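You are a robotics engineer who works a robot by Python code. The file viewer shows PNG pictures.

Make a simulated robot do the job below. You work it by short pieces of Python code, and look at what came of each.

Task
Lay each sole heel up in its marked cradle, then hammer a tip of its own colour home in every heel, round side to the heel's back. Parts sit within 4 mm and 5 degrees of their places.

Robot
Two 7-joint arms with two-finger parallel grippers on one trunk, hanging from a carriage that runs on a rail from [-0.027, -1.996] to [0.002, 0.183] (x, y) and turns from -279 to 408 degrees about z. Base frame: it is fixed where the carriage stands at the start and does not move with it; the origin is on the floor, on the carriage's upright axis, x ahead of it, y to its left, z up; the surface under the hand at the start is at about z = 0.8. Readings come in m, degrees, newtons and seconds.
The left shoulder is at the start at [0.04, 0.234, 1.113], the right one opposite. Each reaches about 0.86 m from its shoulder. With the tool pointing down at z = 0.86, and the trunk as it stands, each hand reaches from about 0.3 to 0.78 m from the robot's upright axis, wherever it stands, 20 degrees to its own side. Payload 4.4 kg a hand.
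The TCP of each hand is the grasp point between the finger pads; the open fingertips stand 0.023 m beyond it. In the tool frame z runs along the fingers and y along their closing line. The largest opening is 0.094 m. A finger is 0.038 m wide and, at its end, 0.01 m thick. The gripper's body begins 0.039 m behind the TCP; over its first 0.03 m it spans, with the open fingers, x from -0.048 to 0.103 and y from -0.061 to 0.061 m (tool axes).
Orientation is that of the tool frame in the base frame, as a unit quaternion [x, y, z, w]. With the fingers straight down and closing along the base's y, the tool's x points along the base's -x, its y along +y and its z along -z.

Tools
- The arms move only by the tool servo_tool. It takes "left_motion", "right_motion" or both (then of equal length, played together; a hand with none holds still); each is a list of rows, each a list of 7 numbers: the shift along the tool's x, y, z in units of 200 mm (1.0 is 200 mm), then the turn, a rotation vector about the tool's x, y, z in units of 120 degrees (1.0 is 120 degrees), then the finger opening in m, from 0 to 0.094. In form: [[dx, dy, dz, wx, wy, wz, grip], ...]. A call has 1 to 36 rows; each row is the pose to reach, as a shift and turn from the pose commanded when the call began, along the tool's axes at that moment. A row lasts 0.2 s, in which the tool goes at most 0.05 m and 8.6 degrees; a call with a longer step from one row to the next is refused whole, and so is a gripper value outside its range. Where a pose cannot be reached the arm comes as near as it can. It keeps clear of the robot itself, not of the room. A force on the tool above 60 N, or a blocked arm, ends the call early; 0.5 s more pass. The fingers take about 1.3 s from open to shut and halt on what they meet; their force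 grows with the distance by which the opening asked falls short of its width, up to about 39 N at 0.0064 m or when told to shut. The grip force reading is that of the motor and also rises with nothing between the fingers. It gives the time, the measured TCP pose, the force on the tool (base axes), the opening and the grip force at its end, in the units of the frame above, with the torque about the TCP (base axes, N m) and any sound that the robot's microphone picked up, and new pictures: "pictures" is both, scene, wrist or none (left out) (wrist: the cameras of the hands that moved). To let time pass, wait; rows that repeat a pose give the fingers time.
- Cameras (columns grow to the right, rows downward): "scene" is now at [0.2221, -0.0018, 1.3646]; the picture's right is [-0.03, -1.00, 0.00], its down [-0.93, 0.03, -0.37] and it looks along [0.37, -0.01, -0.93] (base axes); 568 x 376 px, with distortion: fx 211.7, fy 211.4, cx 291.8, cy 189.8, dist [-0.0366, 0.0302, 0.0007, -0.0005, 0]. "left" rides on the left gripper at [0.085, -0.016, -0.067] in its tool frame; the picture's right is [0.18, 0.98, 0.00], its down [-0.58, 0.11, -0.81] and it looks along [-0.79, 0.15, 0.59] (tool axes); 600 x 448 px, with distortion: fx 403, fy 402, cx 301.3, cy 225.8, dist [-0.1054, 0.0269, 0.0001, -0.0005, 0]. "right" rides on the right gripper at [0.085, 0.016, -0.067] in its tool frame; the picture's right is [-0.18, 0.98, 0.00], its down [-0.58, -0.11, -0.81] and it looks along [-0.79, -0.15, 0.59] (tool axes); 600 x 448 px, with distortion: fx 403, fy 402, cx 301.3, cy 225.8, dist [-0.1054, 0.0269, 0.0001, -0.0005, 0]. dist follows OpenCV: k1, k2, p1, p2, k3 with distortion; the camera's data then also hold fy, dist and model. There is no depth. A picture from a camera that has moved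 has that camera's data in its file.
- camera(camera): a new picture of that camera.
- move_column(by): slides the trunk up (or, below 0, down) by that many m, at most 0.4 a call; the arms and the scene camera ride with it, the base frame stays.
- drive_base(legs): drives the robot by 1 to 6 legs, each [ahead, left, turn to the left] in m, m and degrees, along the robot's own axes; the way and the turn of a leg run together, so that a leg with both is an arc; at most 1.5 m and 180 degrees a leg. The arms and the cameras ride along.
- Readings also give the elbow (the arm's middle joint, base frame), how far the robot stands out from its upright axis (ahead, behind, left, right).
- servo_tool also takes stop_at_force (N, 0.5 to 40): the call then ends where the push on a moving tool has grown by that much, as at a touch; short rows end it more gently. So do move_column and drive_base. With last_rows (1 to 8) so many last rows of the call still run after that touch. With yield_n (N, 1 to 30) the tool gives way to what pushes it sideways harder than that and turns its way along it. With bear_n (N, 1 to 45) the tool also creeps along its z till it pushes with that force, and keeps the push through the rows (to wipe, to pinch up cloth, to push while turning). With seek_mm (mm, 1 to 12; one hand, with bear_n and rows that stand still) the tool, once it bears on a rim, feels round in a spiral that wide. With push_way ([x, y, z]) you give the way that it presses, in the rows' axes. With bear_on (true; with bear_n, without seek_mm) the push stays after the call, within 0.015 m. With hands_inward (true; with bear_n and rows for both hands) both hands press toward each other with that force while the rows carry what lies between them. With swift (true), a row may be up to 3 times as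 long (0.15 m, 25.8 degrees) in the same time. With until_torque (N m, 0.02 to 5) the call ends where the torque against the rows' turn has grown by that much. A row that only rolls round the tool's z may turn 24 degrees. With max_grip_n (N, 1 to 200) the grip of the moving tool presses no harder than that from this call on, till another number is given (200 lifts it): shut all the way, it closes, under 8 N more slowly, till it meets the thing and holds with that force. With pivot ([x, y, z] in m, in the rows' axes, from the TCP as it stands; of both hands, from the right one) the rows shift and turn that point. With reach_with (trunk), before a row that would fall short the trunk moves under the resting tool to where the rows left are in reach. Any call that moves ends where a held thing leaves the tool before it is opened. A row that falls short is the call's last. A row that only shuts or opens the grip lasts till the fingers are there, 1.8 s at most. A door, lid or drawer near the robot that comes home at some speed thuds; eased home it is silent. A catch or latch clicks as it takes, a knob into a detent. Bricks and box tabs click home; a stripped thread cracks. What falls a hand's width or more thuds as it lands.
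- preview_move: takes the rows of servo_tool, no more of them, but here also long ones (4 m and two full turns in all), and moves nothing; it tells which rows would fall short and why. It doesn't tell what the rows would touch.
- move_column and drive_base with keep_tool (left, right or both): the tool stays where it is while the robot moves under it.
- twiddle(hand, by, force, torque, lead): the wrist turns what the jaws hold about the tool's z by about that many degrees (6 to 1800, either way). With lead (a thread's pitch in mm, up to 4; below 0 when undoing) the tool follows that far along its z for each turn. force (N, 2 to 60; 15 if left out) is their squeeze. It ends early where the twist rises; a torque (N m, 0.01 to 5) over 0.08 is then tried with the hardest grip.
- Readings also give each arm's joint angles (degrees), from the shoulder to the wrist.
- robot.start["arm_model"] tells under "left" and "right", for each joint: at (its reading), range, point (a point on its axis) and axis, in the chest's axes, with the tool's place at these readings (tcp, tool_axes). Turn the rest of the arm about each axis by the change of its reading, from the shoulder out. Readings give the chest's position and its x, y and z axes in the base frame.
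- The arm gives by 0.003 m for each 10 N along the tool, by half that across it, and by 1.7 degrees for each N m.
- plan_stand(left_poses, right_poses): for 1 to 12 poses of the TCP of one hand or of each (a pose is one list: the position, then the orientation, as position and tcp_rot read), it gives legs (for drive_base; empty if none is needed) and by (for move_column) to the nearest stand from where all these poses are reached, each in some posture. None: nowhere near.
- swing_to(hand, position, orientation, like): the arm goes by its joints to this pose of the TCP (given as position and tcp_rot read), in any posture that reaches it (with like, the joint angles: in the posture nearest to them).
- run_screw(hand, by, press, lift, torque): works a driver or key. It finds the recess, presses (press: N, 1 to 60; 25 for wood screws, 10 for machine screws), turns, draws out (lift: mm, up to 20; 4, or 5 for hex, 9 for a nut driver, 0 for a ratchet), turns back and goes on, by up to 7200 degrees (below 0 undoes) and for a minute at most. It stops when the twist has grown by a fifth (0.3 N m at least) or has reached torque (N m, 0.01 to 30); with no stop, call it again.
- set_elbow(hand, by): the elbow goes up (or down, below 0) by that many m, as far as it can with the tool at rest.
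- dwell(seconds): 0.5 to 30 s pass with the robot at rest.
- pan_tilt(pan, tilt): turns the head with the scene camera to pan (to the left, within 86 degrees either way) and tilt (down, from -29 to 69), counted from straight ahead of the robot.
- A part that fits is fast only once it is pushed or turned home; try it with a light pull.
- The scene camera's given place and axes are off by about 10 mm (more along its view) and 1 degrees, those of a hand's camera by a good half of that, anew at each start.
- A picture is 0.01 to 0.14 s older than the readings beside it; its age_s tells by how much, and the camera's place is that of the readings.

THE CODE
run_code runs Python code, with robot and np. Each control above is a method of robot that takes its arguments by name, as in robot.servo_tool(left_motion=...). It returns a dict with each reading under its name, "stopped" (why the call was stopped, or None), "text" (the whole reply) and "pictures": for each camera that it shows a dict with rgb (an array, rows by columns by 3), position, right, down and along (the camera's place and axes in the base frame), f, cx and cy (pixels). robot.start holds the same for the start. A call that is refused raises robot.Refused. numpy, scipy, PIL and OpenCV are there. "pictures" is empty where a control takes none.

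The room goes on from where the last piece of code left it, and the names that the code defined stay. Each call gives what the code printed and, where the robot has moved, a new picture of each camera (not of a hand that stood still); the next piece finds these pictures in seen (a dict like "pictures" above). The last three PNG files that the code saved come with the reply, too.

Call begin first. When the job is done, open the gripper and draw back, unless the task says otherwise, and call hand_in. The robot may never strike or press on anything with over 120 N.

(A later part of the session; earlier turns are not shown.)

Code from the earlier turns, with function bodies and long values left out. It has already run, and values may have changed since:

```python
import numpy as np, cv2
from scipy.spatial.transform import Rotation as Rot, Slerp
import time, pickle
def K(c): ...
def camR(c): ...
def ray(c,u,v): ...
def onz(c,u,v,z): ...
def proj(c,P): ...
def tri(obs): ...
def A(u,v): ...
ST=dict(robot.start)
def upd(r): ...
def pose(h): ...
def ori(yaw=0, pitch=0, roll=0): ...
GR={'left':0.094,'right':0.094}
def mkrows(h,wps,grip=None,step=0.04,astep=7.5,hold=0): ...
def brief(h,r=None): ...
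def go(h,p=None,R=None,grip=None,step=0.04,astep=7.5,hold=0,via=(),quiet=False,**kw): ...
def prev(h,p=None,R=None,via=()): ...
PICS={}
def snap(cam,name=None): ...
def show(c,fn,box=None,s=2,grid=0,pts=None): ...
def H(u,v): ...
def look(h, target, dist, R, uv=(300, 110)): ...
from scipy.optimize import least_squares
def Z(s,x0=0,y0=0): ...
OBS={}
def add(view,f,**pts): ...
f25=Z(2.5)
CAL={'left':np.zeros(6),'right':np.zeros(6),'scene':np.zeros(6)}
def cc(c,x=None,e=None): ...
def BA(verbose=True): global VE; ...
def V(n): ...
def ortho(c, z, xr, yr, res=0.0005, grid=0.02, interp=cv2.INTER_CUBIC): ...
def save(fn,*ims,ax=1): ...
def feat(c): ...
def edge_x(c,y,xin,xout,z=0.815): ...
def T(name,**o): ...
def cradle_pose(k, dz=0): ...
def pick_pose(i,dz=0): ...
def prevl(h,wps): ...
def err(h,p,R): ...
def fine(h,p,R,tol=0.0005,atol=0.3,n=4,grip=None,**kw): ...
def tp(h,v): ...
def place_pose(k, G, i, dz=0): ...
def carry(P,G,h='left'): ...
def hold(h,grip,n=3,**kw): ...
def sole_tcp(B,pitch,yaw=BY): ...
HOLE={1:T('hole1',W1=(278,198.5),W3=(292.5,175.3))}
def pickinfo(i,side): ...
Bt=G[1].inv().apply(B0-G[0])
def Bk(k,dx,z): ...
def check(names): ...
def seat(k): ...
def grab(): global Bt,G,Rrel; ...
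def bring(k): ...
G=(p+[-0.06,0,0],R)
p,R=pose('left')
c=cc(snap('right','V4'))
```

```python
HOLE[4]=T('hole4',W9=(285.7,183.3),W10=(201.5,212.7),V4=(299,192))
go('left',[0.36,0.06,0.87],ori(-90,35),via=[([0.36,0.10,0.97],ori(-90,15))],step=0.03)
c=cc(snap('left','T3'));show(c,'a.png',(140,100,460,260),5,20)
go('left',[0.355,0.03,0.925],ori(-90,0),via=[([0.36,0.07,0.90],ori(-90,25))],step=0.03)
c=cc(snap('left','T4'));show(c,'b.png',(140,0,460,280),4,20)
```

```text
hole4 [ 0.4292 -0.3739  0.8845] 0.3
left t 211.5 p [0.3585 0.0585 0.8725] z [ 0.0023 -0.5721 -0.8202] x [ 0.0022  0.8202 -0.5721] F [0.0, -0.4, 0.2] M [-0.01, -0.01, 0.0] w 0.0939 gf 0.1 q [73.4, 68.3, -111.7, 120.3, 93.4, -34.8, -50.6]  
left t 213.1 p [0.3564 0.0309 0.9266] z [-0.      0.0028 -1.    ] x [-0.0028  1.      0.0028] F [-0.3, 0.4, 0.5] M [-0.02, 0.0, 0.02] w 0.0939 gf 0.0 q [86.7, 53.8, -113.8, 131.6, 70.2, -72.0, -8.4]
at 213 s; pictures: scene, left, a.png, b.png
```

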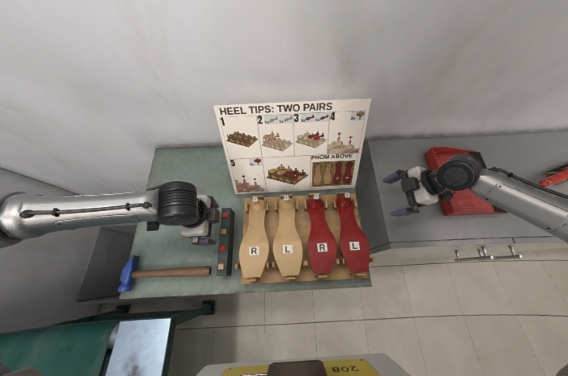

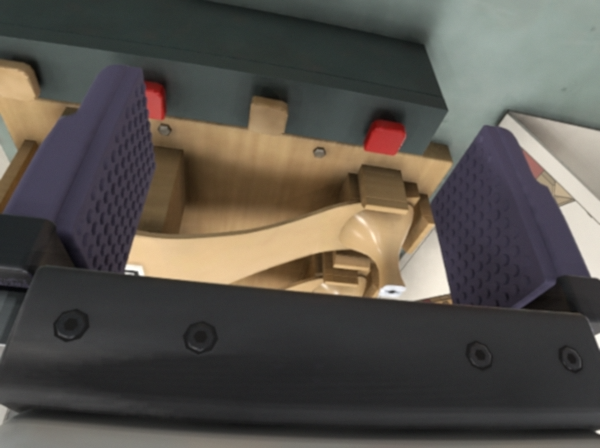

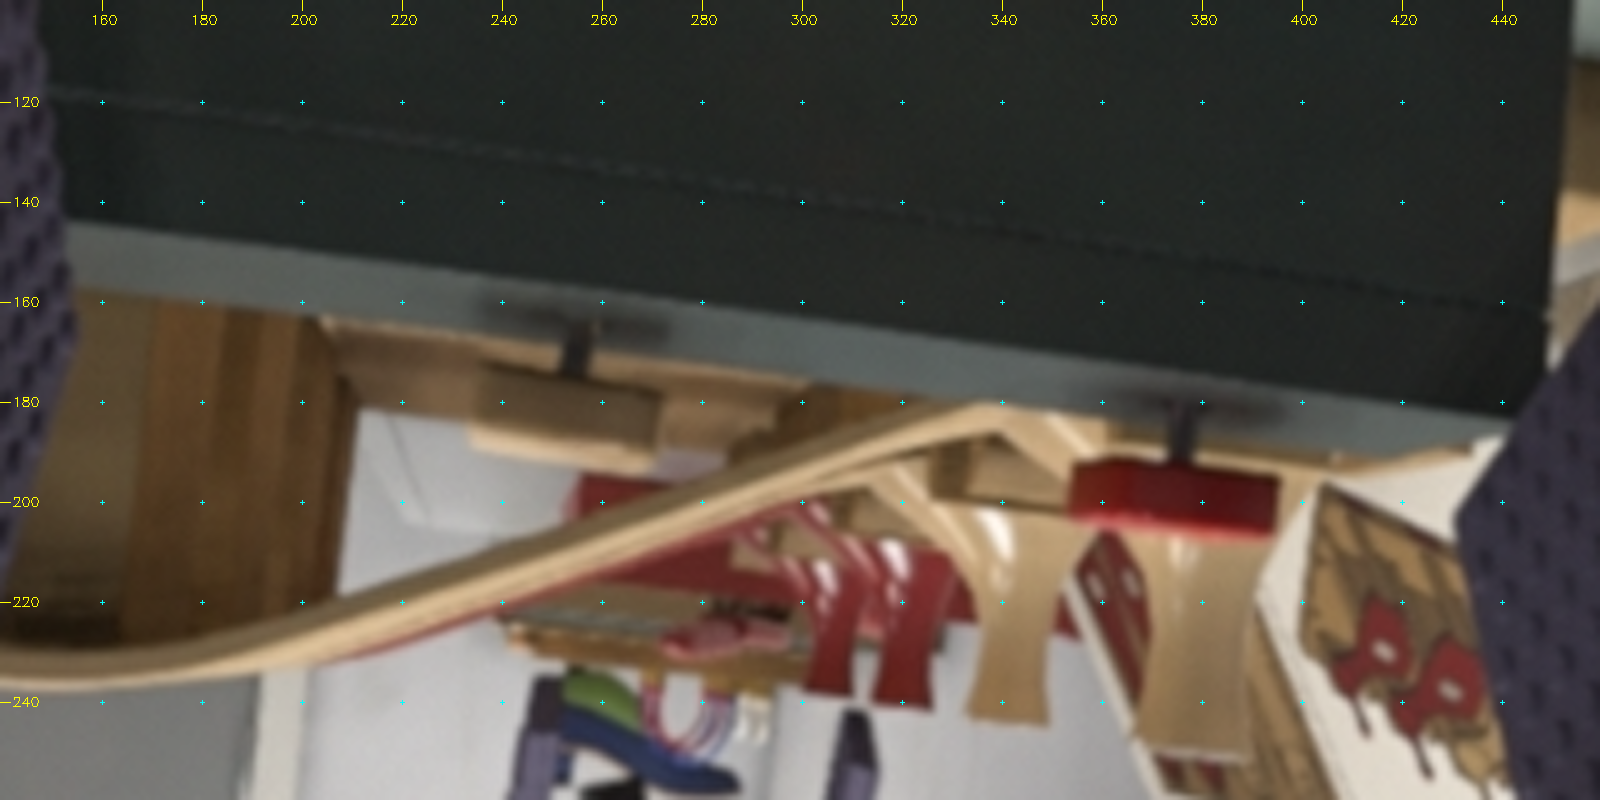

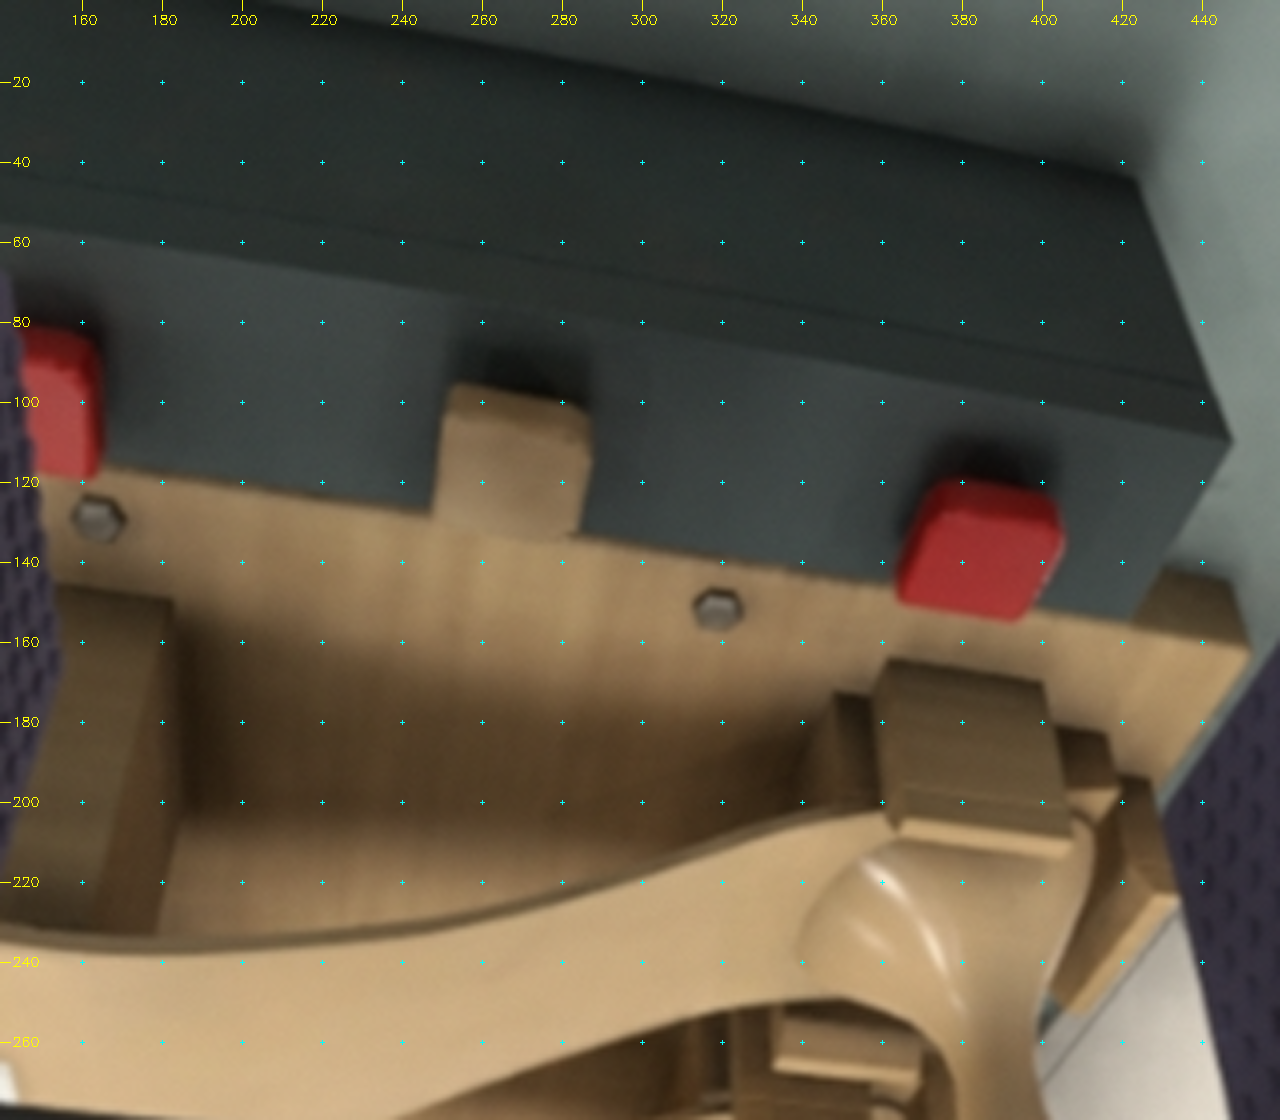

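```python
def rel(h,d,n=2,rv=(0,0,0),**kw):
    p0,R0=pose(h); v=R0.inv().apply(d)/0.2; w=R0.inv().apply(rv)/120
    rows=[[float(x) for x in list(v)+list(w)+[GR[h]]]]*n
    return upd(robot.servo_tool(**{h+'_motion':rows},**kw))
def track(im0,im1,u,v,r=22,s=14):
    a=cv2.cvtColor(im0,cv2.COLOR_RGB2GRAY).astype('f4');b=cv2.cvtColor(im1,cv2.COLOR_RGB2GRAY).astype('f4')
    t=a[v-r:v+r,u-r:u+r]; m=cv2.matchTemplate(b[v-r-s:v+r+s,u-r-s:u+r+s],t,cv2.TM_CCOEFF_NORMED)
    j,i=np.unravel_index(m.argmax(),m.shape); j=min(max(j,1),m.shape[0]-2);i=min(max(i,1),m.shape[1]-2)
    dx=(m[j,i-1]-m[j,i+1])/(2*(m[j,i-1]-2*m[j,i]+m[j,i+1]));dy=(m[j-1,i]-m[j+1,i])/(2*(m[j-1,i]-2*m[j,i]+m[j+1,i]))
    return np.array([i+dx-s,j+dy-s])
c0=cc(snap('left'));P=onz(c0,268,115,0.862);p0=pose('left')[0];cum=np.zeros(3)
for d in [(0,0,0),(0,0,0),(.5,0,0),(.5,0,0),(.5,0,0),(.5,0,0),(-.5,0,0),(-.5,0,0),(-.5,0,0),(-.5,0,0),(0,1,0),(0,1,0),(0,-1,0),(0,-1,0),(0,0,1),(0,0,1),(0,0,-1),(0,0,-1)]:
    rel('left',np.array(d)/1000); cum+=d; c=cc(snap('left'))
    print(cum,'read',np.round((pose('left')[0]-p0)*1000,1),'pix',np.round(track(c0['rgb'],c['rgb'],268,115),1),'pred',np.round(proj(c,P)[0]-[268,115],1),ST['left_joint angles'],ST['chest position'][2])
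```

```text
[0. 0. 0.] read [-0.1  0.1 -0.2] pix [0.7 0.5] pred [0.3 0.2] [86.7, 53.9, -113.8, 131.6, 70.2, -72.0, -8.5] 1.226
[0. 0. 0.] read [ 0.   0.1 -0.1] pix [0.6 0.5] pred [ 0.2 -0.1] [86.7, 53.9, -113.8, 131.6, 70.3, -71.9, -8.6] 1.226
[0.5 0.  0. ] read [ 0.   0.1 -0.1] pix [0.5 0.4] pred [ 0.2 -0.2] [86.7, 53.9, -113.8, 131.6, 70.3, -71.9, -8.6] 1.226
[1. 0. 0.] read [ 0.7 -1.1 -1.3] pix [-2.1  1.2] pred [-3.7  3.7] [86.6, 53.8, -113.8, 131.3, 70.2, -71.8, -8.7] 1.226
[1.5 0.  0. ] read [ 1.4 -0.6 -1.8] pix [-4.5  0.8] pred [-4.2  1.4] [86.6, 53.7, -113.8, 131.1, 70.3, -71.8, -8.8] 1.226
[2. 0. 0.] read [ 3.5 -1.  -1.8] pix [-6.8  0.8] pred [-7.2  0.6] [86.6, 53.7, -113.7, 131.0, 70.4, -71.8, -9.0] 1.226
[1.5 0.  0. ] read [ 3.6 -1.1 -1.8] pix [-7.1  0.4] pred [-7.6  0.6] [86.6, 53.6, -113.7, 131.0, 70.4, -71.8, -8.9] 1.226
[1. 0. 0.] read [ 1.8 -0.9 -1.1] pix [-4.4  0.8] pred [-4.8 -0. ] [86.6, 53.7, -113.8, 131.1, 70.3, -71.8, -8.8] 1.226
[0.5 0.  0. ] read [ 2.7 -0.6 -2.3] pix [-4.5  2.6] pred [-5.  3.] [86.5, 53.7, -113.8, 131.0, 70.2, -71.8, -8.8] 1.226
[0. 0. 0.] read [ 1.9  0.8 -1.3] pix [-3.6  3.6] pred [-7.6  7.5] [86.5, 53.9, -113.8, 131.2, 70.2, -71.8, -8.9] 1.226
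[0. 1. 0.] read [ 1.8  0.8 -1.4] pix [-3.4  3.9] pred [-7.4  7.7] [86.5, 53.9, -113.8, 131.2, 70.2, -71.8, -8.9] 1.226
[0. 2. 0.] read [ 0.9  0.9 -2.8] pix [-5.7  7. ] pred [-8.   8.7] [88.2, 53.5, -116.1, 131.0, 70.3, -70.4, -8.7] 1.2263
[0. 1. 0.] read [ 1.4 -1.1 -2.6] pix [-4.6  3.6] pred [-7.   3.5] [88.3, 53.4, -116.0, 131.1, 70.4, -70.5, -8.5] 1.2262
[0. 0. 0.] read [ 1.7 -0.1 -1.9] pix [-3.7  1.7] pred [-7.4  3. ] [88.2, 53.2, -115.9, 131.1, 70.4, -70.6, -8.3] 1.2262
[0. 0. 1.] read [ 0.6 -1.4 -0.9] pix [-3.3  0.3] pred [-5.5  0.9] [88.3, 53.2, -115.9, 131.2, 70.5, -70.6, -8.3] 1.2262
[0. 0. 2.] read [ 1.7 -0.1  0.1] pix [-3.4 -1.2] pred [-3.8 -2.8] [88.4, 53.3, -115.8, 131.3, 70.7, -70.7, -8.3] 1.2262
[0. 0. 1.] read [ 0.7 -0.7 -0.9] pix [-1.2  0.7] pred [-4.9  2.4] [88.3, 53.3, -115.9, 131.4, 70.4, -70.7, -8.2] 1.2262
[0. 0. 0.] read [ 0.7 -1.2 -2.4] pix [-0.7  2.7] pred [-1.2  5.2] [88.2, 53.3, -115.9, 131.3, 70.3, -70.6, -8.2] 1.2262
at 223 s; pictures: scene
```

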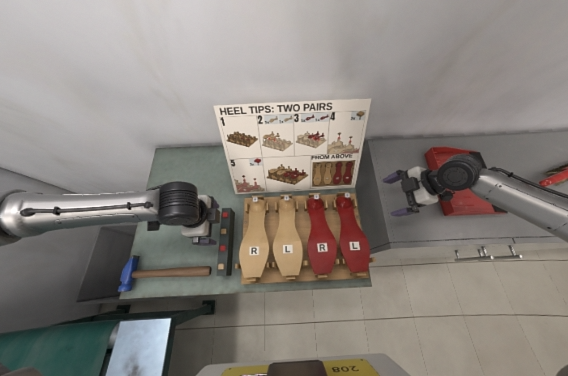

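```python
def raw(h): return np.array(ST[h+'_position'],float),Rot.from_quat(ST[h+'_tcp_rot'])
CP={h:[*raw(h),1] for h in('left','right')}
LASTRAW={h:raw(h)[0] for h in CP}
def pose(h): return CP[h][0].copy(),CP[h][1]
def resync(h): CP[h]=[*raw(h),1]; LASTRAW[h]=raw(h)[0]
def servo(h,rows,**kw):
    r=upd(robot.servo_tool(**{h+'_motion':rows},**kw))
    p,R,n=CP[h]; l=np.array(rows[-1]); pm,Rm=raw(h)
    if kw.get('pivot') is not None:
        pv=np.array(kw['pivot']); dR=Rot.from_rotvec(np.radians(l[3:6]*120)); pn=p+R.apply(pv+l[:3]*0.2-dR.apply(pv))
    else: pn=p+R.apply(l[:3]*0.2)
    Rn=R*Rot.from_rotvec(np.radians(l[3:6]*120))
    if r['stopped'] or 'bear_n' in kw or 'yield_n' in kw or np.linalg.norm(pn-pm)>0.006:
        # keep the filtered orientation if the rows did not turn
        CP[h]=[pm,(R if np.abs(np.array(rows)[:,3:6]).max()<0.01 and (R.inv()*Rm).magnitude()<0.02 else Rm),1]
    else:
        if np.linalg.norm(l[:3])*0.2>0.08 or np.linalg.norm(l[3:6])*120>20: n=min(n,2)
        if np.linalg.norm(pm-LASTRAW[h])>0.0003:
            n=min(n+1,7); pn=pn+(pm-pn)/n; Rn=Rot.from_rotvec((Rm*Rn.inv()).as_rotvec()/n)*Rn
        CP[h]=[pn,Rn,n]
    LASTRAW[h]=pm; GR[h]=rows[-1][6]
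    return r
def go(h,p=None,R=None,grip=None,step=0.04,astep=7.5,hold=0,via=(),quiet=False,**kw):
    rows=mkrows(h,list(via)+[(p,R)],grip,step,astep,hold); assert len(rows)<=36,len(rows)
    r=servo(h,rows,**kw)
    if not quiet or r['stopped']: brief(h)
    return r
def rel(h,d,step=0.01,rv=(0,0,0),hold=1,quiet=True,**kw):
    p,R=pose(h); return go(h,p+np.array(d),Rot.from_rotvec(np.radians(rv))*R,step=step,hold=hold,quiet=quiet,**kw)
def hold(h,grip,n=3,**kw):
    r=servo(h,[[0,0,0,0,0,0,grip]]*n,**kw); brief(h); return r
# camera pose from the filtered tool pose
MOUNT={}
for h in('left','right'):
    ts=[];Rs=[]
    for n,c in PICS.items():
        if c.get('hand')==h:
            p,R=c['tcp']; ts.append(R.inv().apply(c['position']-p)); Rs.append((R.inv()*Rot.from_matrix(camR(c))).as_quat())
    print(h,np.mean(ts,0),np.std(ts,0)*1000,np.degrees((Rot.from_quat(Rs)*Rot.from_quat(Rs).mean().inv()).magnitude()).mean())
    MOUNT[h]=(np.mean(ts,0),Rot.from_quat(Rs).mean())
def snapf(h,name=None):
    c=snap(h); p,R=pose(h); t,Rm=MOUNT[h]; c['position']=p+R.apply(t); M=(R*Rm).as_matrix(); c['right'],c['down'],c['along']=M.T
    if name: PICS[name]=c
    return cc(c)
f4=Z(4,130,0)
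TIP={}
TIP[1]=T('tip1',T1=f4(917,482),T4=(385,140),T3=(373.5,205.5))
TIP[2]=T('tip2',T1=f4(450,397),T4=(267.5,119),T3=(252,190.5))
for k,uv in [(3,f4(897,455)),(4,f4(419,362))]:
    TIP[k]=onz(V('T2'),*uv,TIP[2][2]);print(k,TIP[k])
save('a.png',ortho(V('T1'),TIP[2][2],(0.325,0.415),(-0.015,0.025),0.0001,0.01),ortho(V('T2'),TIP[2][2],(0.225,0.315),(-0.015,0.025),0.0001,0.01),ortho(V('T4'),TIP[2][2],(0.325,0.415),(-0.015,0.025),0.0001,0.01))
```

```text
left [ 0.0848 -0.0154 -0.0668] [1.0001 0.7526 0.721 ] 0.11475468524623392
right [ 0.0851  0.0157 -0.0665] [0.6901 1.0143 0.8101] 0.1133086983203028
tip1 [0.3943 0.0058 0.8664] 1.8
tip2 [0.344  0.0074 0.8667] 1.9
3 [0.2949 0.0063 0.8667]
4 [0.2452 0.0079 0.8667]
at 223 s; pictures: a.png
```

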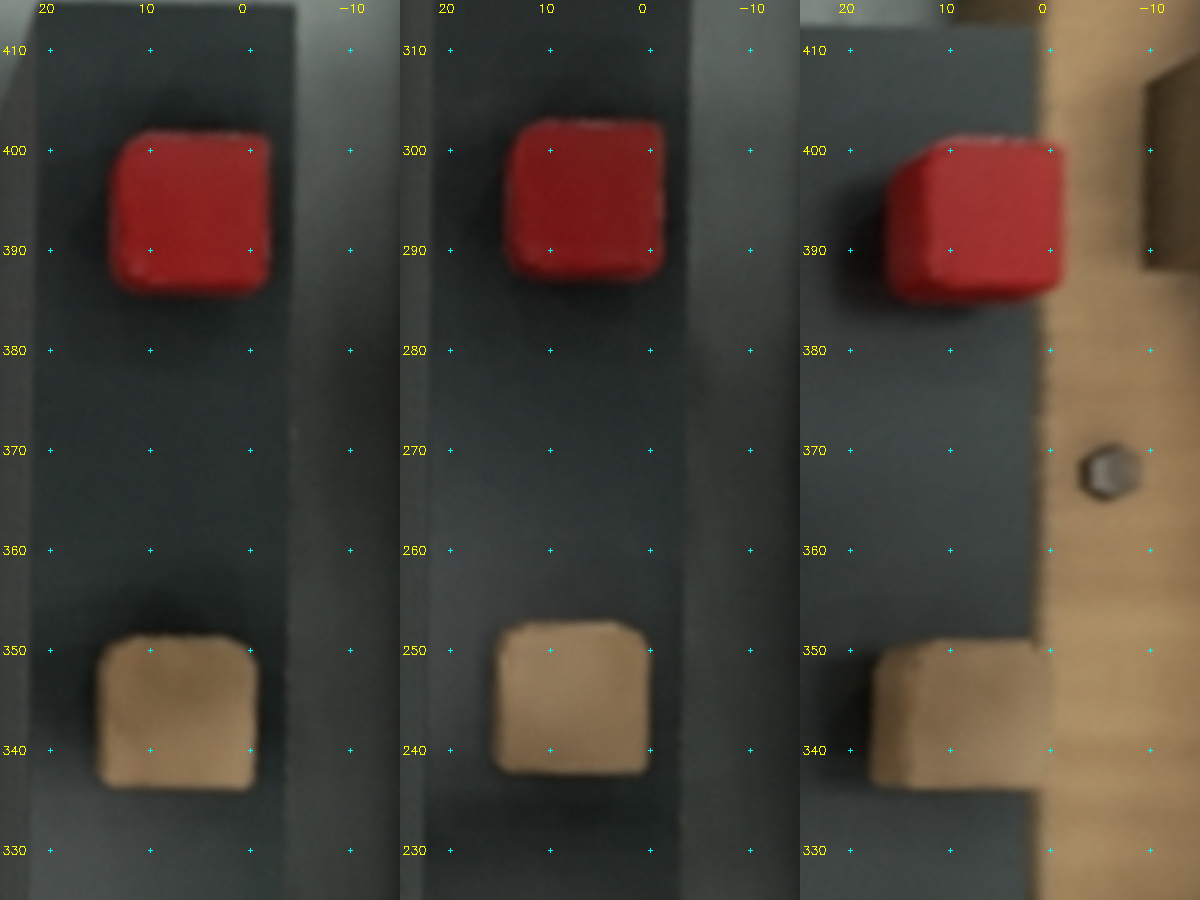

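```python
Rg=ori(-1,0); pg=np.array([TIP[2][0],TIP[2][1],0.8815])
go('left',pg+[0,0,0.06],Rg,grip=0.034,via=[([0.35,0.03,0.95],ori(-80,0))],hold=1)
go('left',pg+[0,0,0.035],Rg,step=0.01,hold=1)
go('left',pg+[0,0,0.014],Rg,step=0.01,hold=1)
c=snapf('left','T5');show(c,'a.png',(190,40,410,260),5,20,pts=proj(c,[TIP[2],TIP[1],tp('left',[0,0,0.023])]))
print(pose('left')[0])
```

```text
left t 225.7 p [0.3441 0.0075 0.9425] z [-0.    -0.002 -1.   ] x [-0.9999  0.0167 -0.    ] F [0.1, -0.1, 0.4] M [0.0, -0.02, -0.01] w 0.034 gf 0.1 q [81.7, 52.4, -105.0, 134.6, 71.0, -78.4, 84.0]  
left t 226.6 p [0.3442 0.0073 0.9163] z [-0.     -0.0013 -1.    ] x [-0.9998  0.0176 -0.    ] F [-1.0, 0.0, 0.1] M [-0.03, 0.01, 0.0] w 0.034 gf 0.1 q [79.5, 51.5, -107.4, 132.6, 67.4, -76.0, 84.0]  
left t 227.6 p [0.3438 0.0076 0.8953] z [-0.0005 -0.001  -1.    ] x [-0.9998  0.0176  0.0005] F [0.7, 0.3, -0.2] M [-0.03, -0.04, 0.0] w 0.034 gf 0.0 q [77.0, 51.0, -108.3, 131.0, 64.5, -74.5, 83.8]  
[0.3438 0.0076 0.8953]
at 228 s; pictures: scene, left, a.png
```

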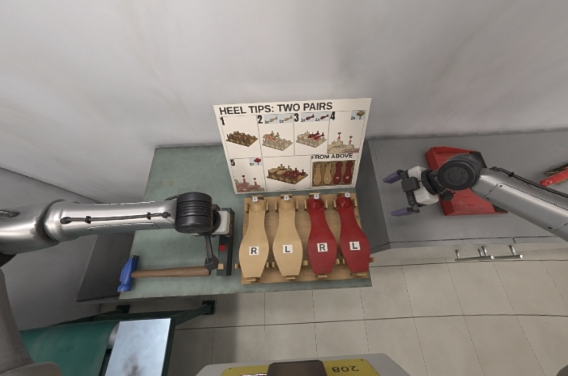

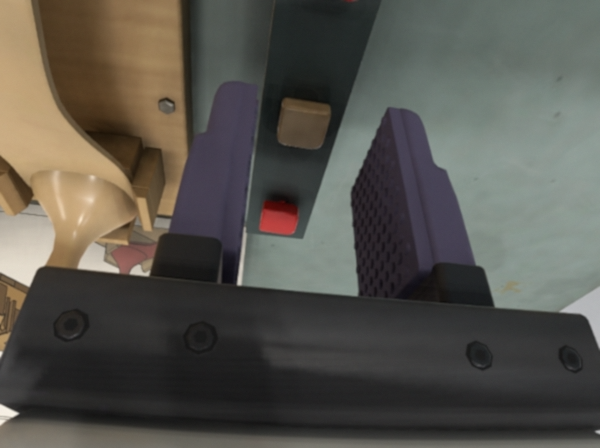

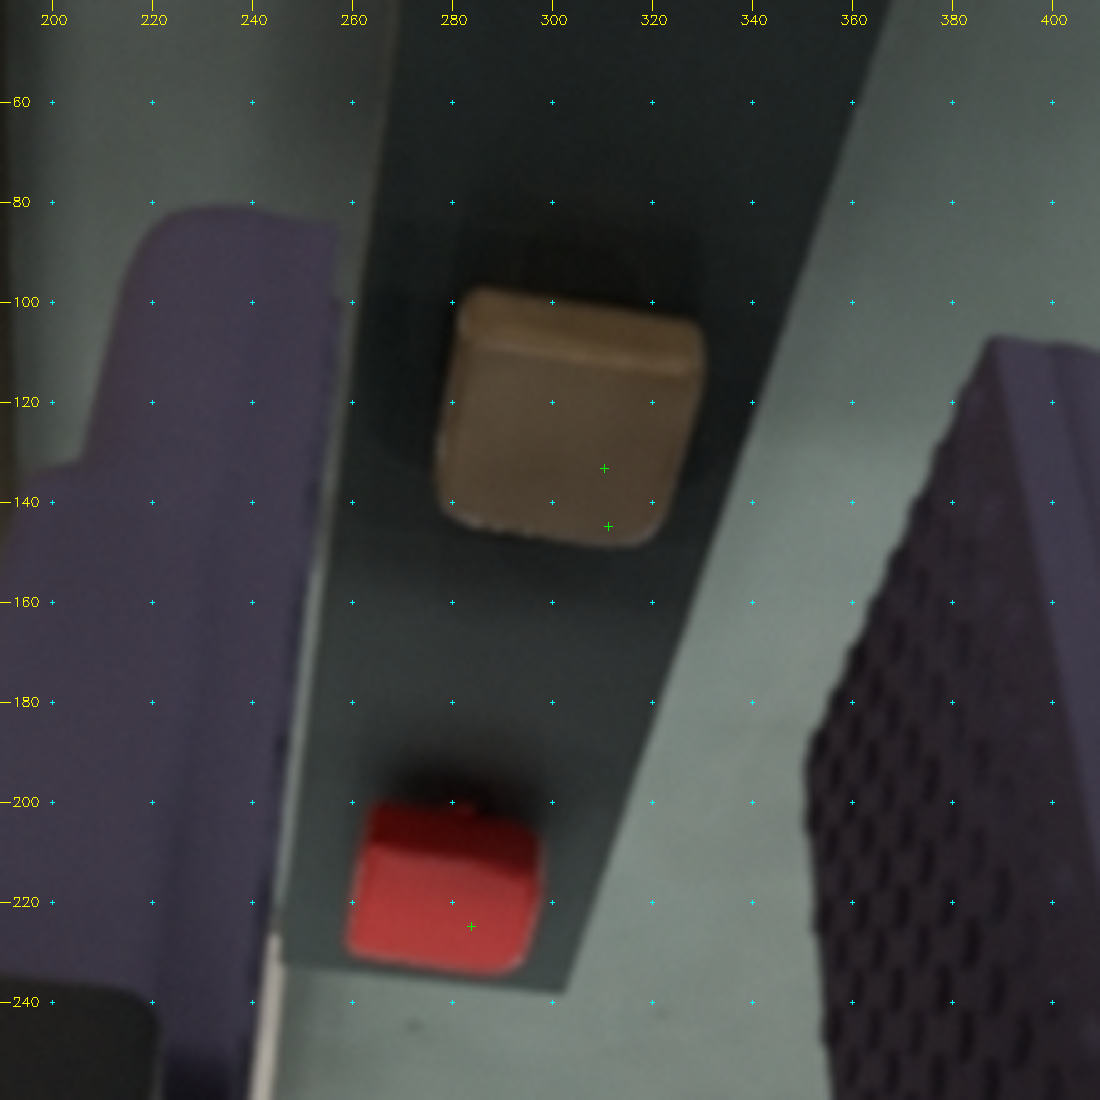

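```python
I=lambda u,v:(u,v)
add('T1',f4,tip1=(917,482),tip2=(450,397)); add('T4',I,tip1=(385,140),tip2=(267.5,119),scA=(319,151.7),scB=(164,129),hoFL=(447.5,109.5),hoFLb=(423.5,44),boFL=(452.5,162))
add('T3',I,tip1=(373.5,205.5),tip2=(252,190.5)); add('T5',I,tip1=(277.5,221.5),tip2=(302,129.5),hoFL=(302.5,238),scA=(167,105))
add('W1',I,h1=(278,198.5),scA=(376.5,51.7),boFL=(345,180.3));add('W3',I,h1=(292.5,175.3));add('W6',I,h1=(258.5,138),h2=(164,201.5),boFL=(347,66.5))
add('V2',I,h1=(246.3,206.2),h2=(214.3,158.8),B3FL=(365,83.3),B3NL=(423.5,75.7));add('W5',I,h2=(290.5,179.7))
add('W7',I,h3=(281.7,190.7));add('W8',I,h3=(157.5,199.5),h2=(246.7,139),h1=(386.5,47.5));add('V3',I,h3=(210.5,162),h2=(242.3,207.3),B4FL=(360.7,84),B4NL=(421,76.5))
add('W9',I,h4=(285.7,183.3));add('W10',I,h4=(201.5,212.7),h3=(282.5,139.5),h2=(406.5,31));add('V4',I,h4=(299,192),h3=(315,211),h2=(324,221.3),scC=(371.5,52.5))
add('W2',I,scA=(268,18.5),boFL=(433.5,39.5)); add('W4',I,scB=(406.3,27),B2NL=(324.5,237),B2FL=(388,243.7))
add('P2',f25,heel2=(704,523),heel3=(178,467));add('P4',Z(3,100,0),heel4=(555,679));add('P3',Z(3,100,0),heel3=(537,682),hoFLb=(368,650));add('P1',Z(3,100,0),heel1=(551,692));add('X1',f25,heel1=(753,432),boFL=(80,153))
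# average the two independent position readings of each view
for n,c in PICS.items():
    if 'hand' in c and not c.get('avg'):
        p,R=c['tcp']; t=np.array([0.085,-0.016 if c['hand']=='left' else 0.016,-0.067]); c['position']=(c['position']+p+R.apply(t))/2; c['avg']=True
import inspect
src=inspect.getsource(BA) if False else None
def BA(verbose=True):
    names=[k for k in OBS if len(OBS[k])>=2]; views=sorted({v for k in names for v in OBS[k]})
    P0=np.array([tri([(cc(PICS[v]),*uv) for v,uv in OBS[k].items()])[0] for k in names])
    hs=['left','right','scene']
    x0=np.concatenate([CAL[h] for h in hs]+[np.zeros(6*len(views)),P0.ravel()])
    idx={v:[i for i,k in enumerate(names) if v in OBS[k]] for v in views}
    uvs={v:np.array([OBS[names[i]][v] for i in idx[v]]) for v in views}
    def res(x,ret=False):
        cal={h:x[6*i:6*i+6] for i,h in enumerate(hs)}; E=x[18:18+6*len(views)].reshape(-1,6); P=x[18+6*len(views):].reshape(-1,3)
        r=[];D={}
        for j,v in enumerate(views):
            c=cc(PICS[v],cal[PICS[v].get('hand','scene')],E[j]); e=proj(c,P[idx[v]])-uvs[v]; D[v]=e; r.append(e.ravel()/0.5)
        r.append((E/np.array([.0006]*3+[.002]*3)).ravel())
        for h in hs: r.append(cal[h]/(np.array([.005]*3+[.01]*3)*(2 if h=='scene' else 1)))
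        if ret: return cal,E,P,D
        return np.concatenate(r)
    s=least_squares(res,x0,loss='soft_l1',x_scale=1e-3,max_nfev=12)
    cal,E,P,D=res(s.x,True); CAL.update(cal)
    sd=np.sqrt(np.diag(np.linalg.inv(s.jac.T@s.jac)))
    for i,h in enumerate(hs): print(h,cal[h][:3]*1000,np.degrees(cal[h][3:]),'sd',sd[6*i:6*i+3]*1000)
    for j,v in enumerate(views):
        bad=[(names[i],np.round(e,1)) for i,e in zip(idx[v],D[v]) if np.linalg.norm(e)>1.3]
        print(v,round(float(np.sqrt((D[v]**2).mean())),2),np.round(E[j][:3]*1000,1),np.round(np.degrees(E[j][3:]),2),bad)
    global VE; VE={v:E[j] for j,v in enumerate(views)}
    return dict(zip(names,P))
t0=time.time();PT=BA();print(time.time()-t0)
for k in ['h1','h2','h3','h4','tip1','tip2','hoFL','hoFLb','hoNL','scA','boFL']: print(k,PT[k])
```

```text
left [-1.8041  2.9979  0.4535] [-0.2416 -0.2483 -0.4208] sd [0.4511 0.6185 0.5522]
right [  0.2327   2.5249 -10.7545] [-0.2829  0.093   0.4494] sd [0.742  1.0933 0.9393]
scene [ -4.1377   4.5345 -16.088 ] [0.4521 0.7473 1.3118] sd [2.9697 3.7518 1.6482]
C1 0.59 [-0.9 -0.4 -0.2] [-0.03 -0.05  0.03] [('poBL', array([ 0.3, -1.7]))]
C2 0.41 [-0.5 -0.  -0. ] [ 0.03 -0.    0.02] []
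C3 0.37 [-0.8  0.4 -0.1] [-0.06 -0.02 -0.  ] []
D1 0.31 [ 0.2 -0.4  0.1] [ 0.09  0.01 -0.04] []
D3 0.36 [ 0.1  0.  -0.2] [-0.04 -0.04  0.01] []
E1 0.22 [-0.5  0.5 -0. ] [-0.03 -0.11  0.07] []
E2 0.21 [-0.1 -0.2  0.1] [ 0.06 -0.03  0.02] []
E3 0.23 [ 0.  -0.4  0.1] [0.06 0.01 0.05] []
L1 0.3 [-0.1  0.3 -0.1] [-0.06 -0.04  0.05] []
L2 0.52 [ 0.2 -0.4  0.1] [ 0.05  0.04 -0.03] [('poBL', array([-1.4, -0.5])), ('lab3', array([1. , 0.8])), ('toe4b', array([-1.4,  0. ]))]
L3 0.4 [ 0.   0.5 -0.1] [-0.09  0.05  0.  ] []
L4 0.25 [-0.2  0.5  0.4] [-0.05 -0.1   0.02] []
P1 0.07 [0.2 0.3 0. ] [-0.03  0.02 -0.  ] []
P2 0.09 [ 0.2 -0.2  0.3] [0.01 0.04 0.02] []
P3 0.08 [-0.2  0.   0. ] [-0.01 -0.02 -0.  ] []
P4 0.03 [ 0.2 -0.   0. ] [0.01 0.02 0.  ] []
R1 0.51 [ 0.2  0.2 -0.8] [0.05 0.18 0.04] []
S0 0.42 [-0.  0. -0.] [0.   0.01 0.01] []
T1 0.2 [ 0.7 -0.   0.2] [-0.    0.08 -0.01] []
T2 0.31 [ 0.1 -0.   0.4] [ 0.03 -0.02 -0.02] []
T3 0.07 [ 0.1 -1.2 -0.1] [ 0.07  0.01 -0.01] []
T4 0.29 [0.  0.1 0.2] [ 0.02  0.04 -0.01] []
T5 0.29 [ 0.7  0.1 -0.2] [-0.04 -0.01 -0.03] []
V2 0.21 [0.1 0.  0.2] [-0.01  0.01  0.04] []
V3 0.24 [-0.4  0.2  0.4] [-0.06 -0.05 -0.02] []
V4 0.12 [-0.2  0.   0. ] [-0.03 -0.02 -0.01] []
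W1 0.24 [ 0.1 -0.3 -0.2] [ 0.02 -0.01  0.03] []
W10 0.12 [0.3 0.3 0.1] [-0.04  0.04  0.02] []
W2 0.26 [-0.5 -0.5  0. ] [ 0.05 -0.04 -0.08] []
W3 0.08 [-0.2 -0.3 -0. ] [ 0.04 -0.02 -0.  ] []
W4 0.12 [-0.1  0.3 -0.1] [-0.03 -0.01  0.02] []
W5 0.15 [-0.5 -0.8 -0.1] [ 0.07 -0.05 -0.  ] []
W6 0.34 [ 0.6  0.  -0.2] [ 0.02  0.1  -0.02] []
W7 0.07 [0.3 0.  0. ] [-0.    0.04  0.  ] []
W8 0.18 [ 0.8  0.  -0. ] [-0.    0.05  0.04] []
W9 0.07 [-0.   0.3  0. ] [-0.04 -0.   -0.  ] []
X1 3.58 [-0.   0.4 -0.5] [-0.03 -0.02 -0.99] [('boFL', array([-4.9,  5. ])), ('heel1', array([ 1.7, -0.5]))]
34.73701620101929
h1 [ 0.4326 -0.0908  0.8848]
h2 [ 0.4317 -0.1867  0.8849]
h3 [ 0.4305 -0.2783  0.8849]
h4 [ 0.429  -0.3734  0.885 ]
tip1 [0.3953 0.0047 0.8647]
tip2 [0.3446 0.0063 0.865 ]
hoFL [0.42   0.0191 0.8548]
hoFLb [0.4201 0.0188 0.8008]
hoNL [0.2215 0.0214 0.855 ]
scA [ 0.3797 -0.0491  0.8189]
boFL [ 0.4639 -0.0427  0.8168]
at 228 s; pictures: none, as the robot has not moved
```

```python
del OBS['boFL']['X1']
c=cc(PICS['T5']); t=onz(c,302,129.5,0.865); print(t,pose('left')[0])
pg=np.array([0.3445,t[1],0.8812])
go('left',pg+[0,0,0.006],Rg,step=0.003,hold=1)
go('left',pg,Rg,step=0.002,hold=2,stop_at_force=4)
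c=snapf('left','T6');show(c,'a.png',(190,40,410,260),5,20,pts=proj(c,[[pg[0],pg[1],0.865],tp('left',[0,0,0.023])]))
```

```text
[0.3446 0.0056 0.865 ] [0.3438 0.0076 0.8953]
left t 228.5 p [0.3445 0.0053 0.8873] z [-0.     -0.0004 -1.    ] x [-0.9998  0.0176 -0.    ] F [-0.3, -0.3, -0.3] M [0.0, -0.02, -0.01] w 0.034 gf 0.1 q [75.9, 50.1, -108.5, 129.9, 63.4, -74.1, 84.1]  
left t 229.8 p [0.3446 0.0054 0.8812] z [-0.0003  0.001  -1.    ] x [-0.9998  0.0175  0.0003] F [-0.2, -0.3, -0.3] M [0.01, -0.03, 0.01] w 0.034 gf 0.1 q [75.3, 49.6, -108.8, 129.2, 62.8, -74.1, 84.2]
at 230 s; pictures: scene, left, a.png
```

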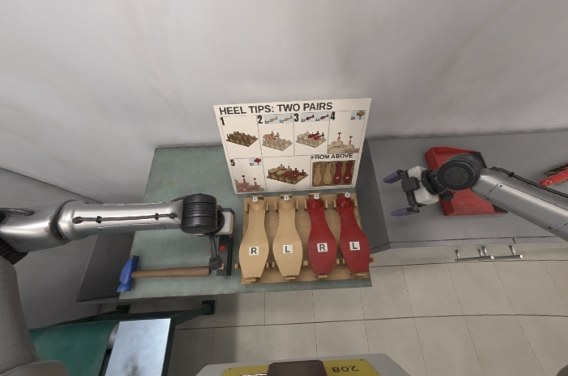

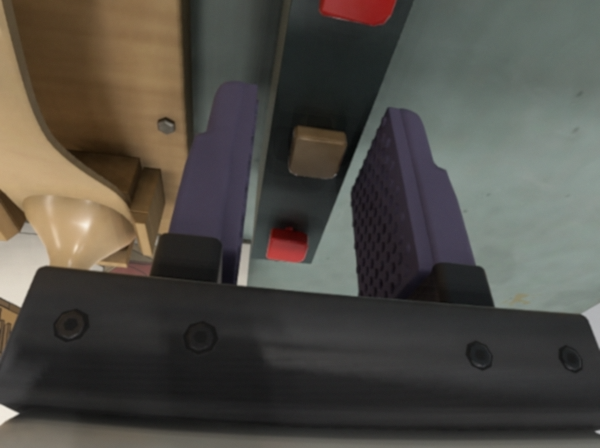

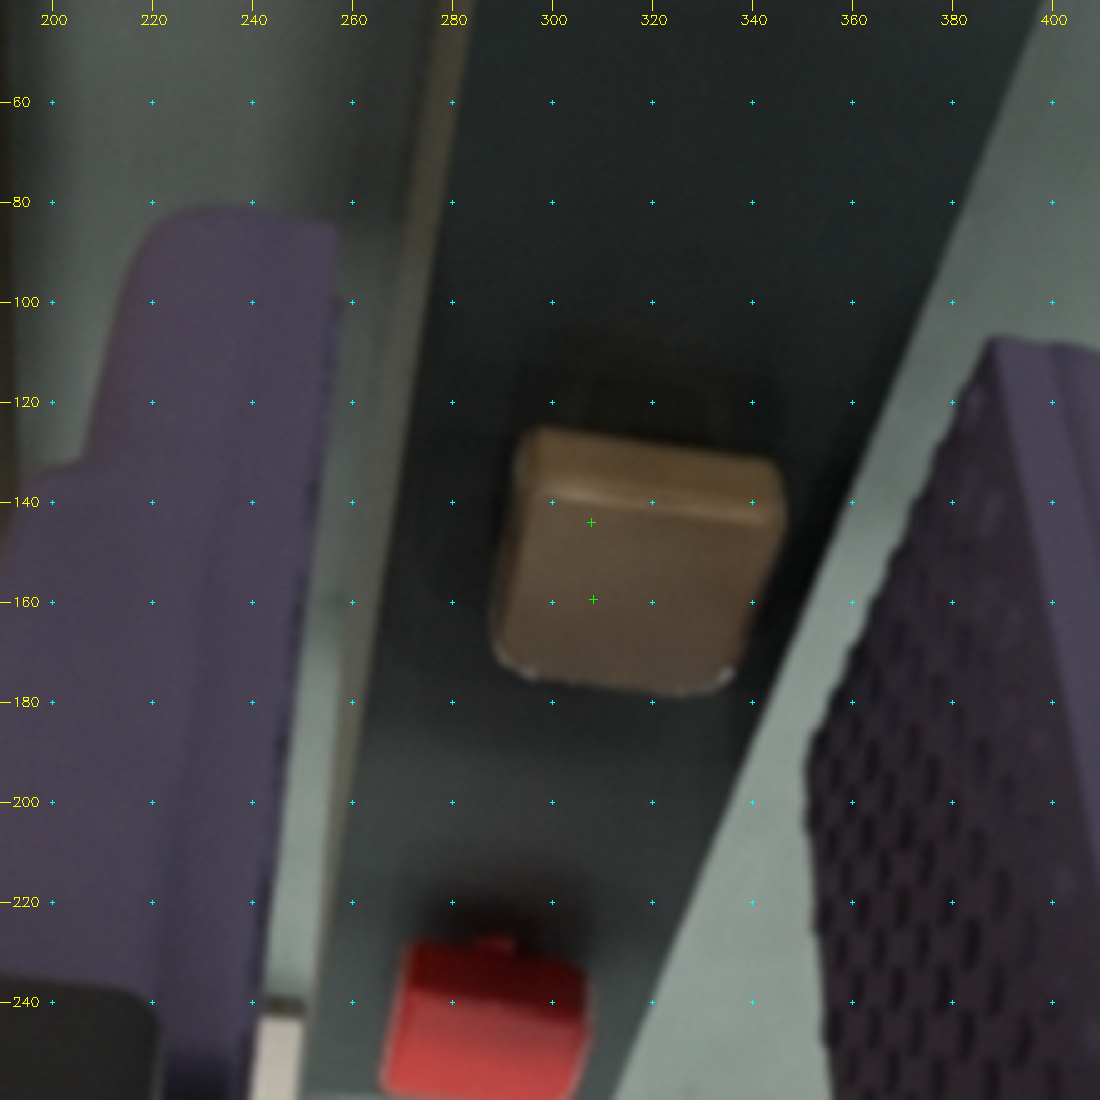

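```python
print(raw('left')[0],raw('left')[1].apply([0,0,1]),raw('left')[1].apply([1,0,0]))
AM=robot.start['arm_model']
def fk(h,q):
    m=AM[h]; R=Rot.identity(); t=np.zeros(3)
    for i in range(7):
        Ri=Rot.from_rotvec(np.array(m['axis'][i])/np.linalg.norm(m['axis'][i])*np.radians(q[i]-m['at'][i])); pt=np.array(m['point'][i])
        t=t+R.apply(pt-Ri.apply(pt)); R=R*Ri
    return R.apply(m['tcp'])+t,R*Rot.from_matrix(np.array(m['tool_axes']).T)
for q in [[79.5, 51.5, -107.4, 132.6, 67.4, -76.0, 84.0],[77.0, 51.0, -108.3, 131.0, 64.5, -74.5, 83.8],[75.9, 50.1, -108.5, 129.9, 63.4, -74.1, 84.1],[75.3, 49.6, -108.8, 129.2, 62.8, -74.1, 84.2]]:
    p,R=fk('left',q); print(p+np.array(ST['chest position']),R.apply([0,0,1]),R.apply([1,0,0]))
print(ST['chest position'],ST['chest axes'])
def tipoff(c,uv,z=0.865): return onz(c,*uv,z)-pose('left')[0]
print(tipoff(c,(317.5,159.5)))
for d in [(0,1,0),(0,1,0),(0,1,0)]:
    c0=c; rel('left',np.array(d)/1000); c=snapf('left'); print(track(c0['rgb'],c['rgb'],315,155,26,12),raw('left')[0],ST['left_joint angles'])
```

```text
[0.3454 0.0048 0.8815] [-0.0019  0.006  -1.    ] [-0.9998  0.018   0.0021]
[0.3449 0.0088 0.9173] [-0.0015 -0.0024 -1.    ] [-0.9999  0.0155  0.0014]
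[0.344  0.009  0.8965] [-0.0008 -0.0043 -1.    ] [-0.9998  0.0176  0.0008]
[0.3454 0.0061 0.8873] [ 0.0001 -0.0023 -1.    ] [-0.9999  0.0166 -0.0002]
[0.3456 0.0058 0.8812] [-0.0018  0.0054 -1.    ] [-0.9999  0.0166  0.0019]
[-0.0018, -0.1904, 1.225] [[1.0, -0.003, 0.0001], [0.003, 1.0, -0.0002], [-0.0001, 0.0002, 1.0]]
[-0.0006  0.0028 -0.0162]
[-5.8849 -0.5482] [0.3455 0.0068 0.8798] [75.3, 49.8, -108.8, 129.2, 62.8, -74.0, 84.0]
[-4.1538 -3.2357] [0.3461 0.0073 0.8811] [75.4, 50.1, -108.8, 129.2, 62.9, -74.0, 83.7]
[-3.1655  0.0605] [0.347  0.0083 0.8822] [75.4, 50.3, -108.8, 129.2, 62.8, -73.9, 83.6]
at 232 s; pictures: scene, left
```

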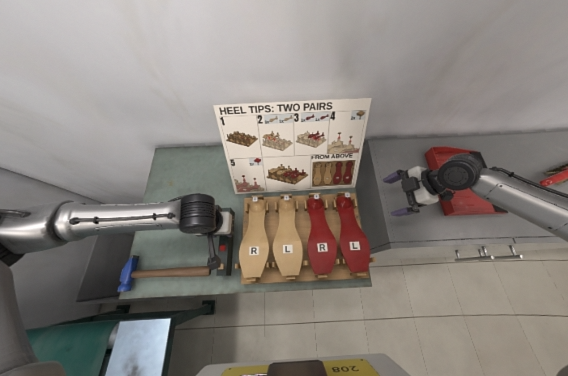

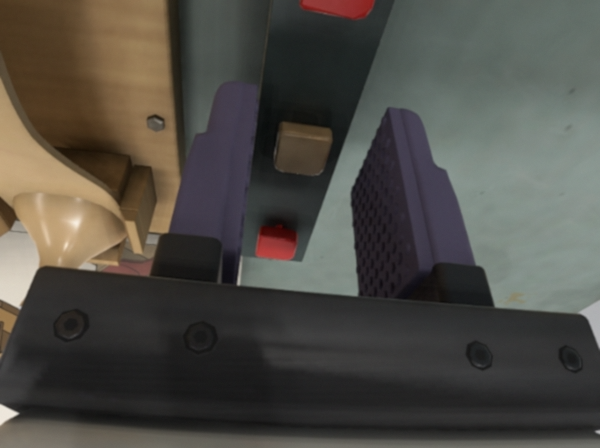

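```python
c0=c; rel('left',[0,-0.0008,0]); c=snapf('left'); print(track(c0['rgb'],c['rgb'],303,152,26,12))
hold('left',0.0,8,max_grip_n=25)
c=snapf('left');a=show(c,None,(230,60,380,230),5,20)
rel('left',[0,0,0.02],step=0.002,quiet=False)
c=snapf('left','T7');save('a.png',a,show(c,None,(230,60,380,230),5,20))
```

```text
[-0.0318  0.0001]
left t 234.7 p [0.3454 0.0075 0.8811] z [-0.0003  0.0022 -1.    ] x [-0.9998  0.018   0.0003] F [-0.3, -2.2, 0.6] M [-0.04, 0.01, -0.01] w 0.0142 gf 20.9 q [75.3, 50.4, -108.6, 129.3, 62.9, -73.7, 83.4]  
left t 237.2 p [0.3455 0.0073 0.9012] z [-0.0003  0.0021 -1.    ] x [-0.9998  0.0186  0.0003] F [0.4, 0.0, 0.1] M [0.03, 0.0, 0.02] w 0.0142 gf 21.1 q [77.1, 51.0, -107.4, 131.1, 65.2, -75.5, 83.6]
at 237 s; pictures: scene, left, a.png
```

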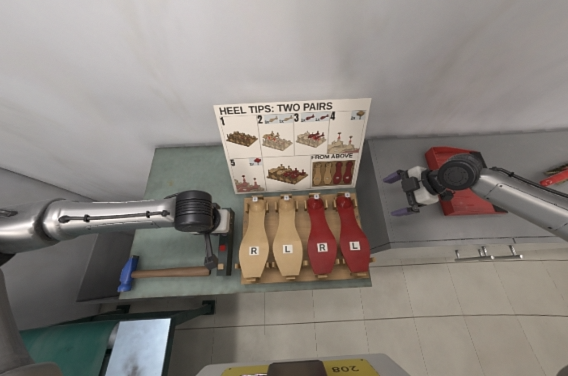

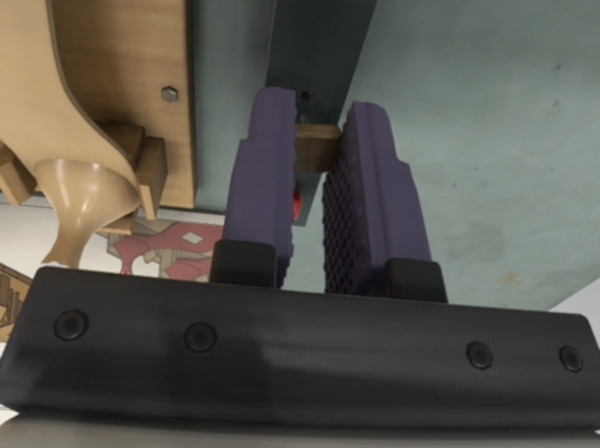

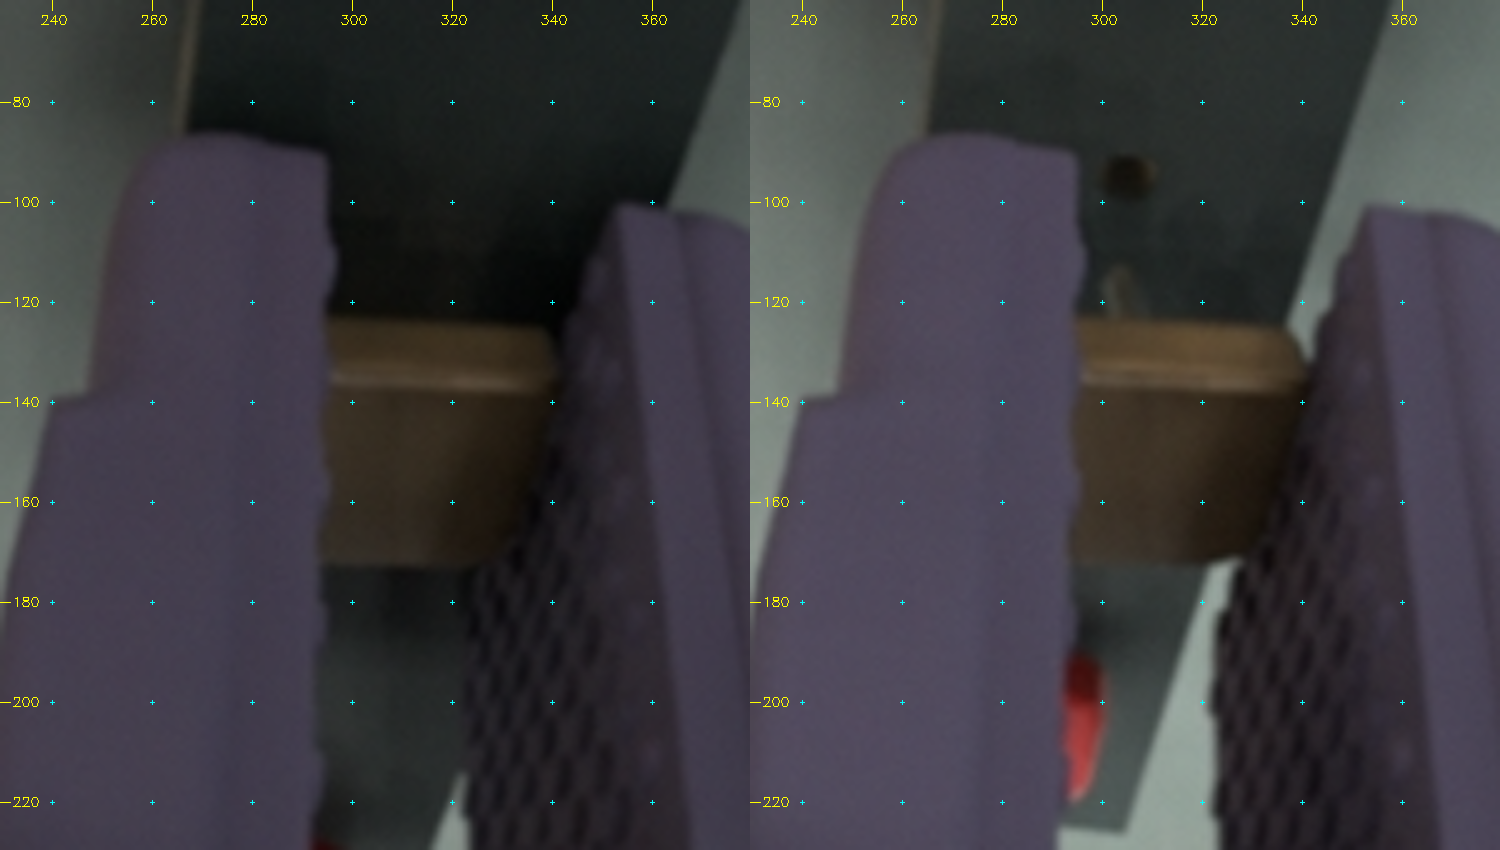

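```python
hold('left',0.0,6,max_grip_n=200)
go('left',[0.37,0.06,0.93],Rg,via=[([0.3455,0.0073,0.93],Rg)],step=0.02,hold=1)
c=snapf('left','T8');show(c,'a.png',(260,80,370,190),9,10,pts=proj(c,[tp('left',[x,y,z]) for x,y,z in [(0,0,0.036),(0.0075,0.0075,0.021),(0.0075,-0.0075,0.021),(0.0075,0.0075,0.016),(0.0075,-0.0075,0.016),(-0.0075,0.0075,0.016),(-0.0075,-0.0075,0.016)]]))
```

```text
left t 238.5 p [0.3455 0.0073 0.9012] z [-0.0003  0.0021 -1.    ] x [-0.9998  0.0186  0.0003] F [0.5, -0.3, -1.1] M [-0.01, 0.0, -0.02] w 0.0142 gf 38.9 q [77.1, 51.0, -107.4, 131.1, 65.2, -75.5, 83.6]  
left t 240.1 p [0.37   0.0602 0.93  ] z [ 0.      0.0003 -1.    ] x [-0.9998  0.0181  0.    ] F [-0.1, 0.3, -0.1] M [0.0, -0.02, 0.01] w 0.0142 gf 38.7 q [82.3, 59.6, -106.3, 129.5, 71.9, -75.2, 71.9]
at 240 s; pictures: scene, left, a.png
```

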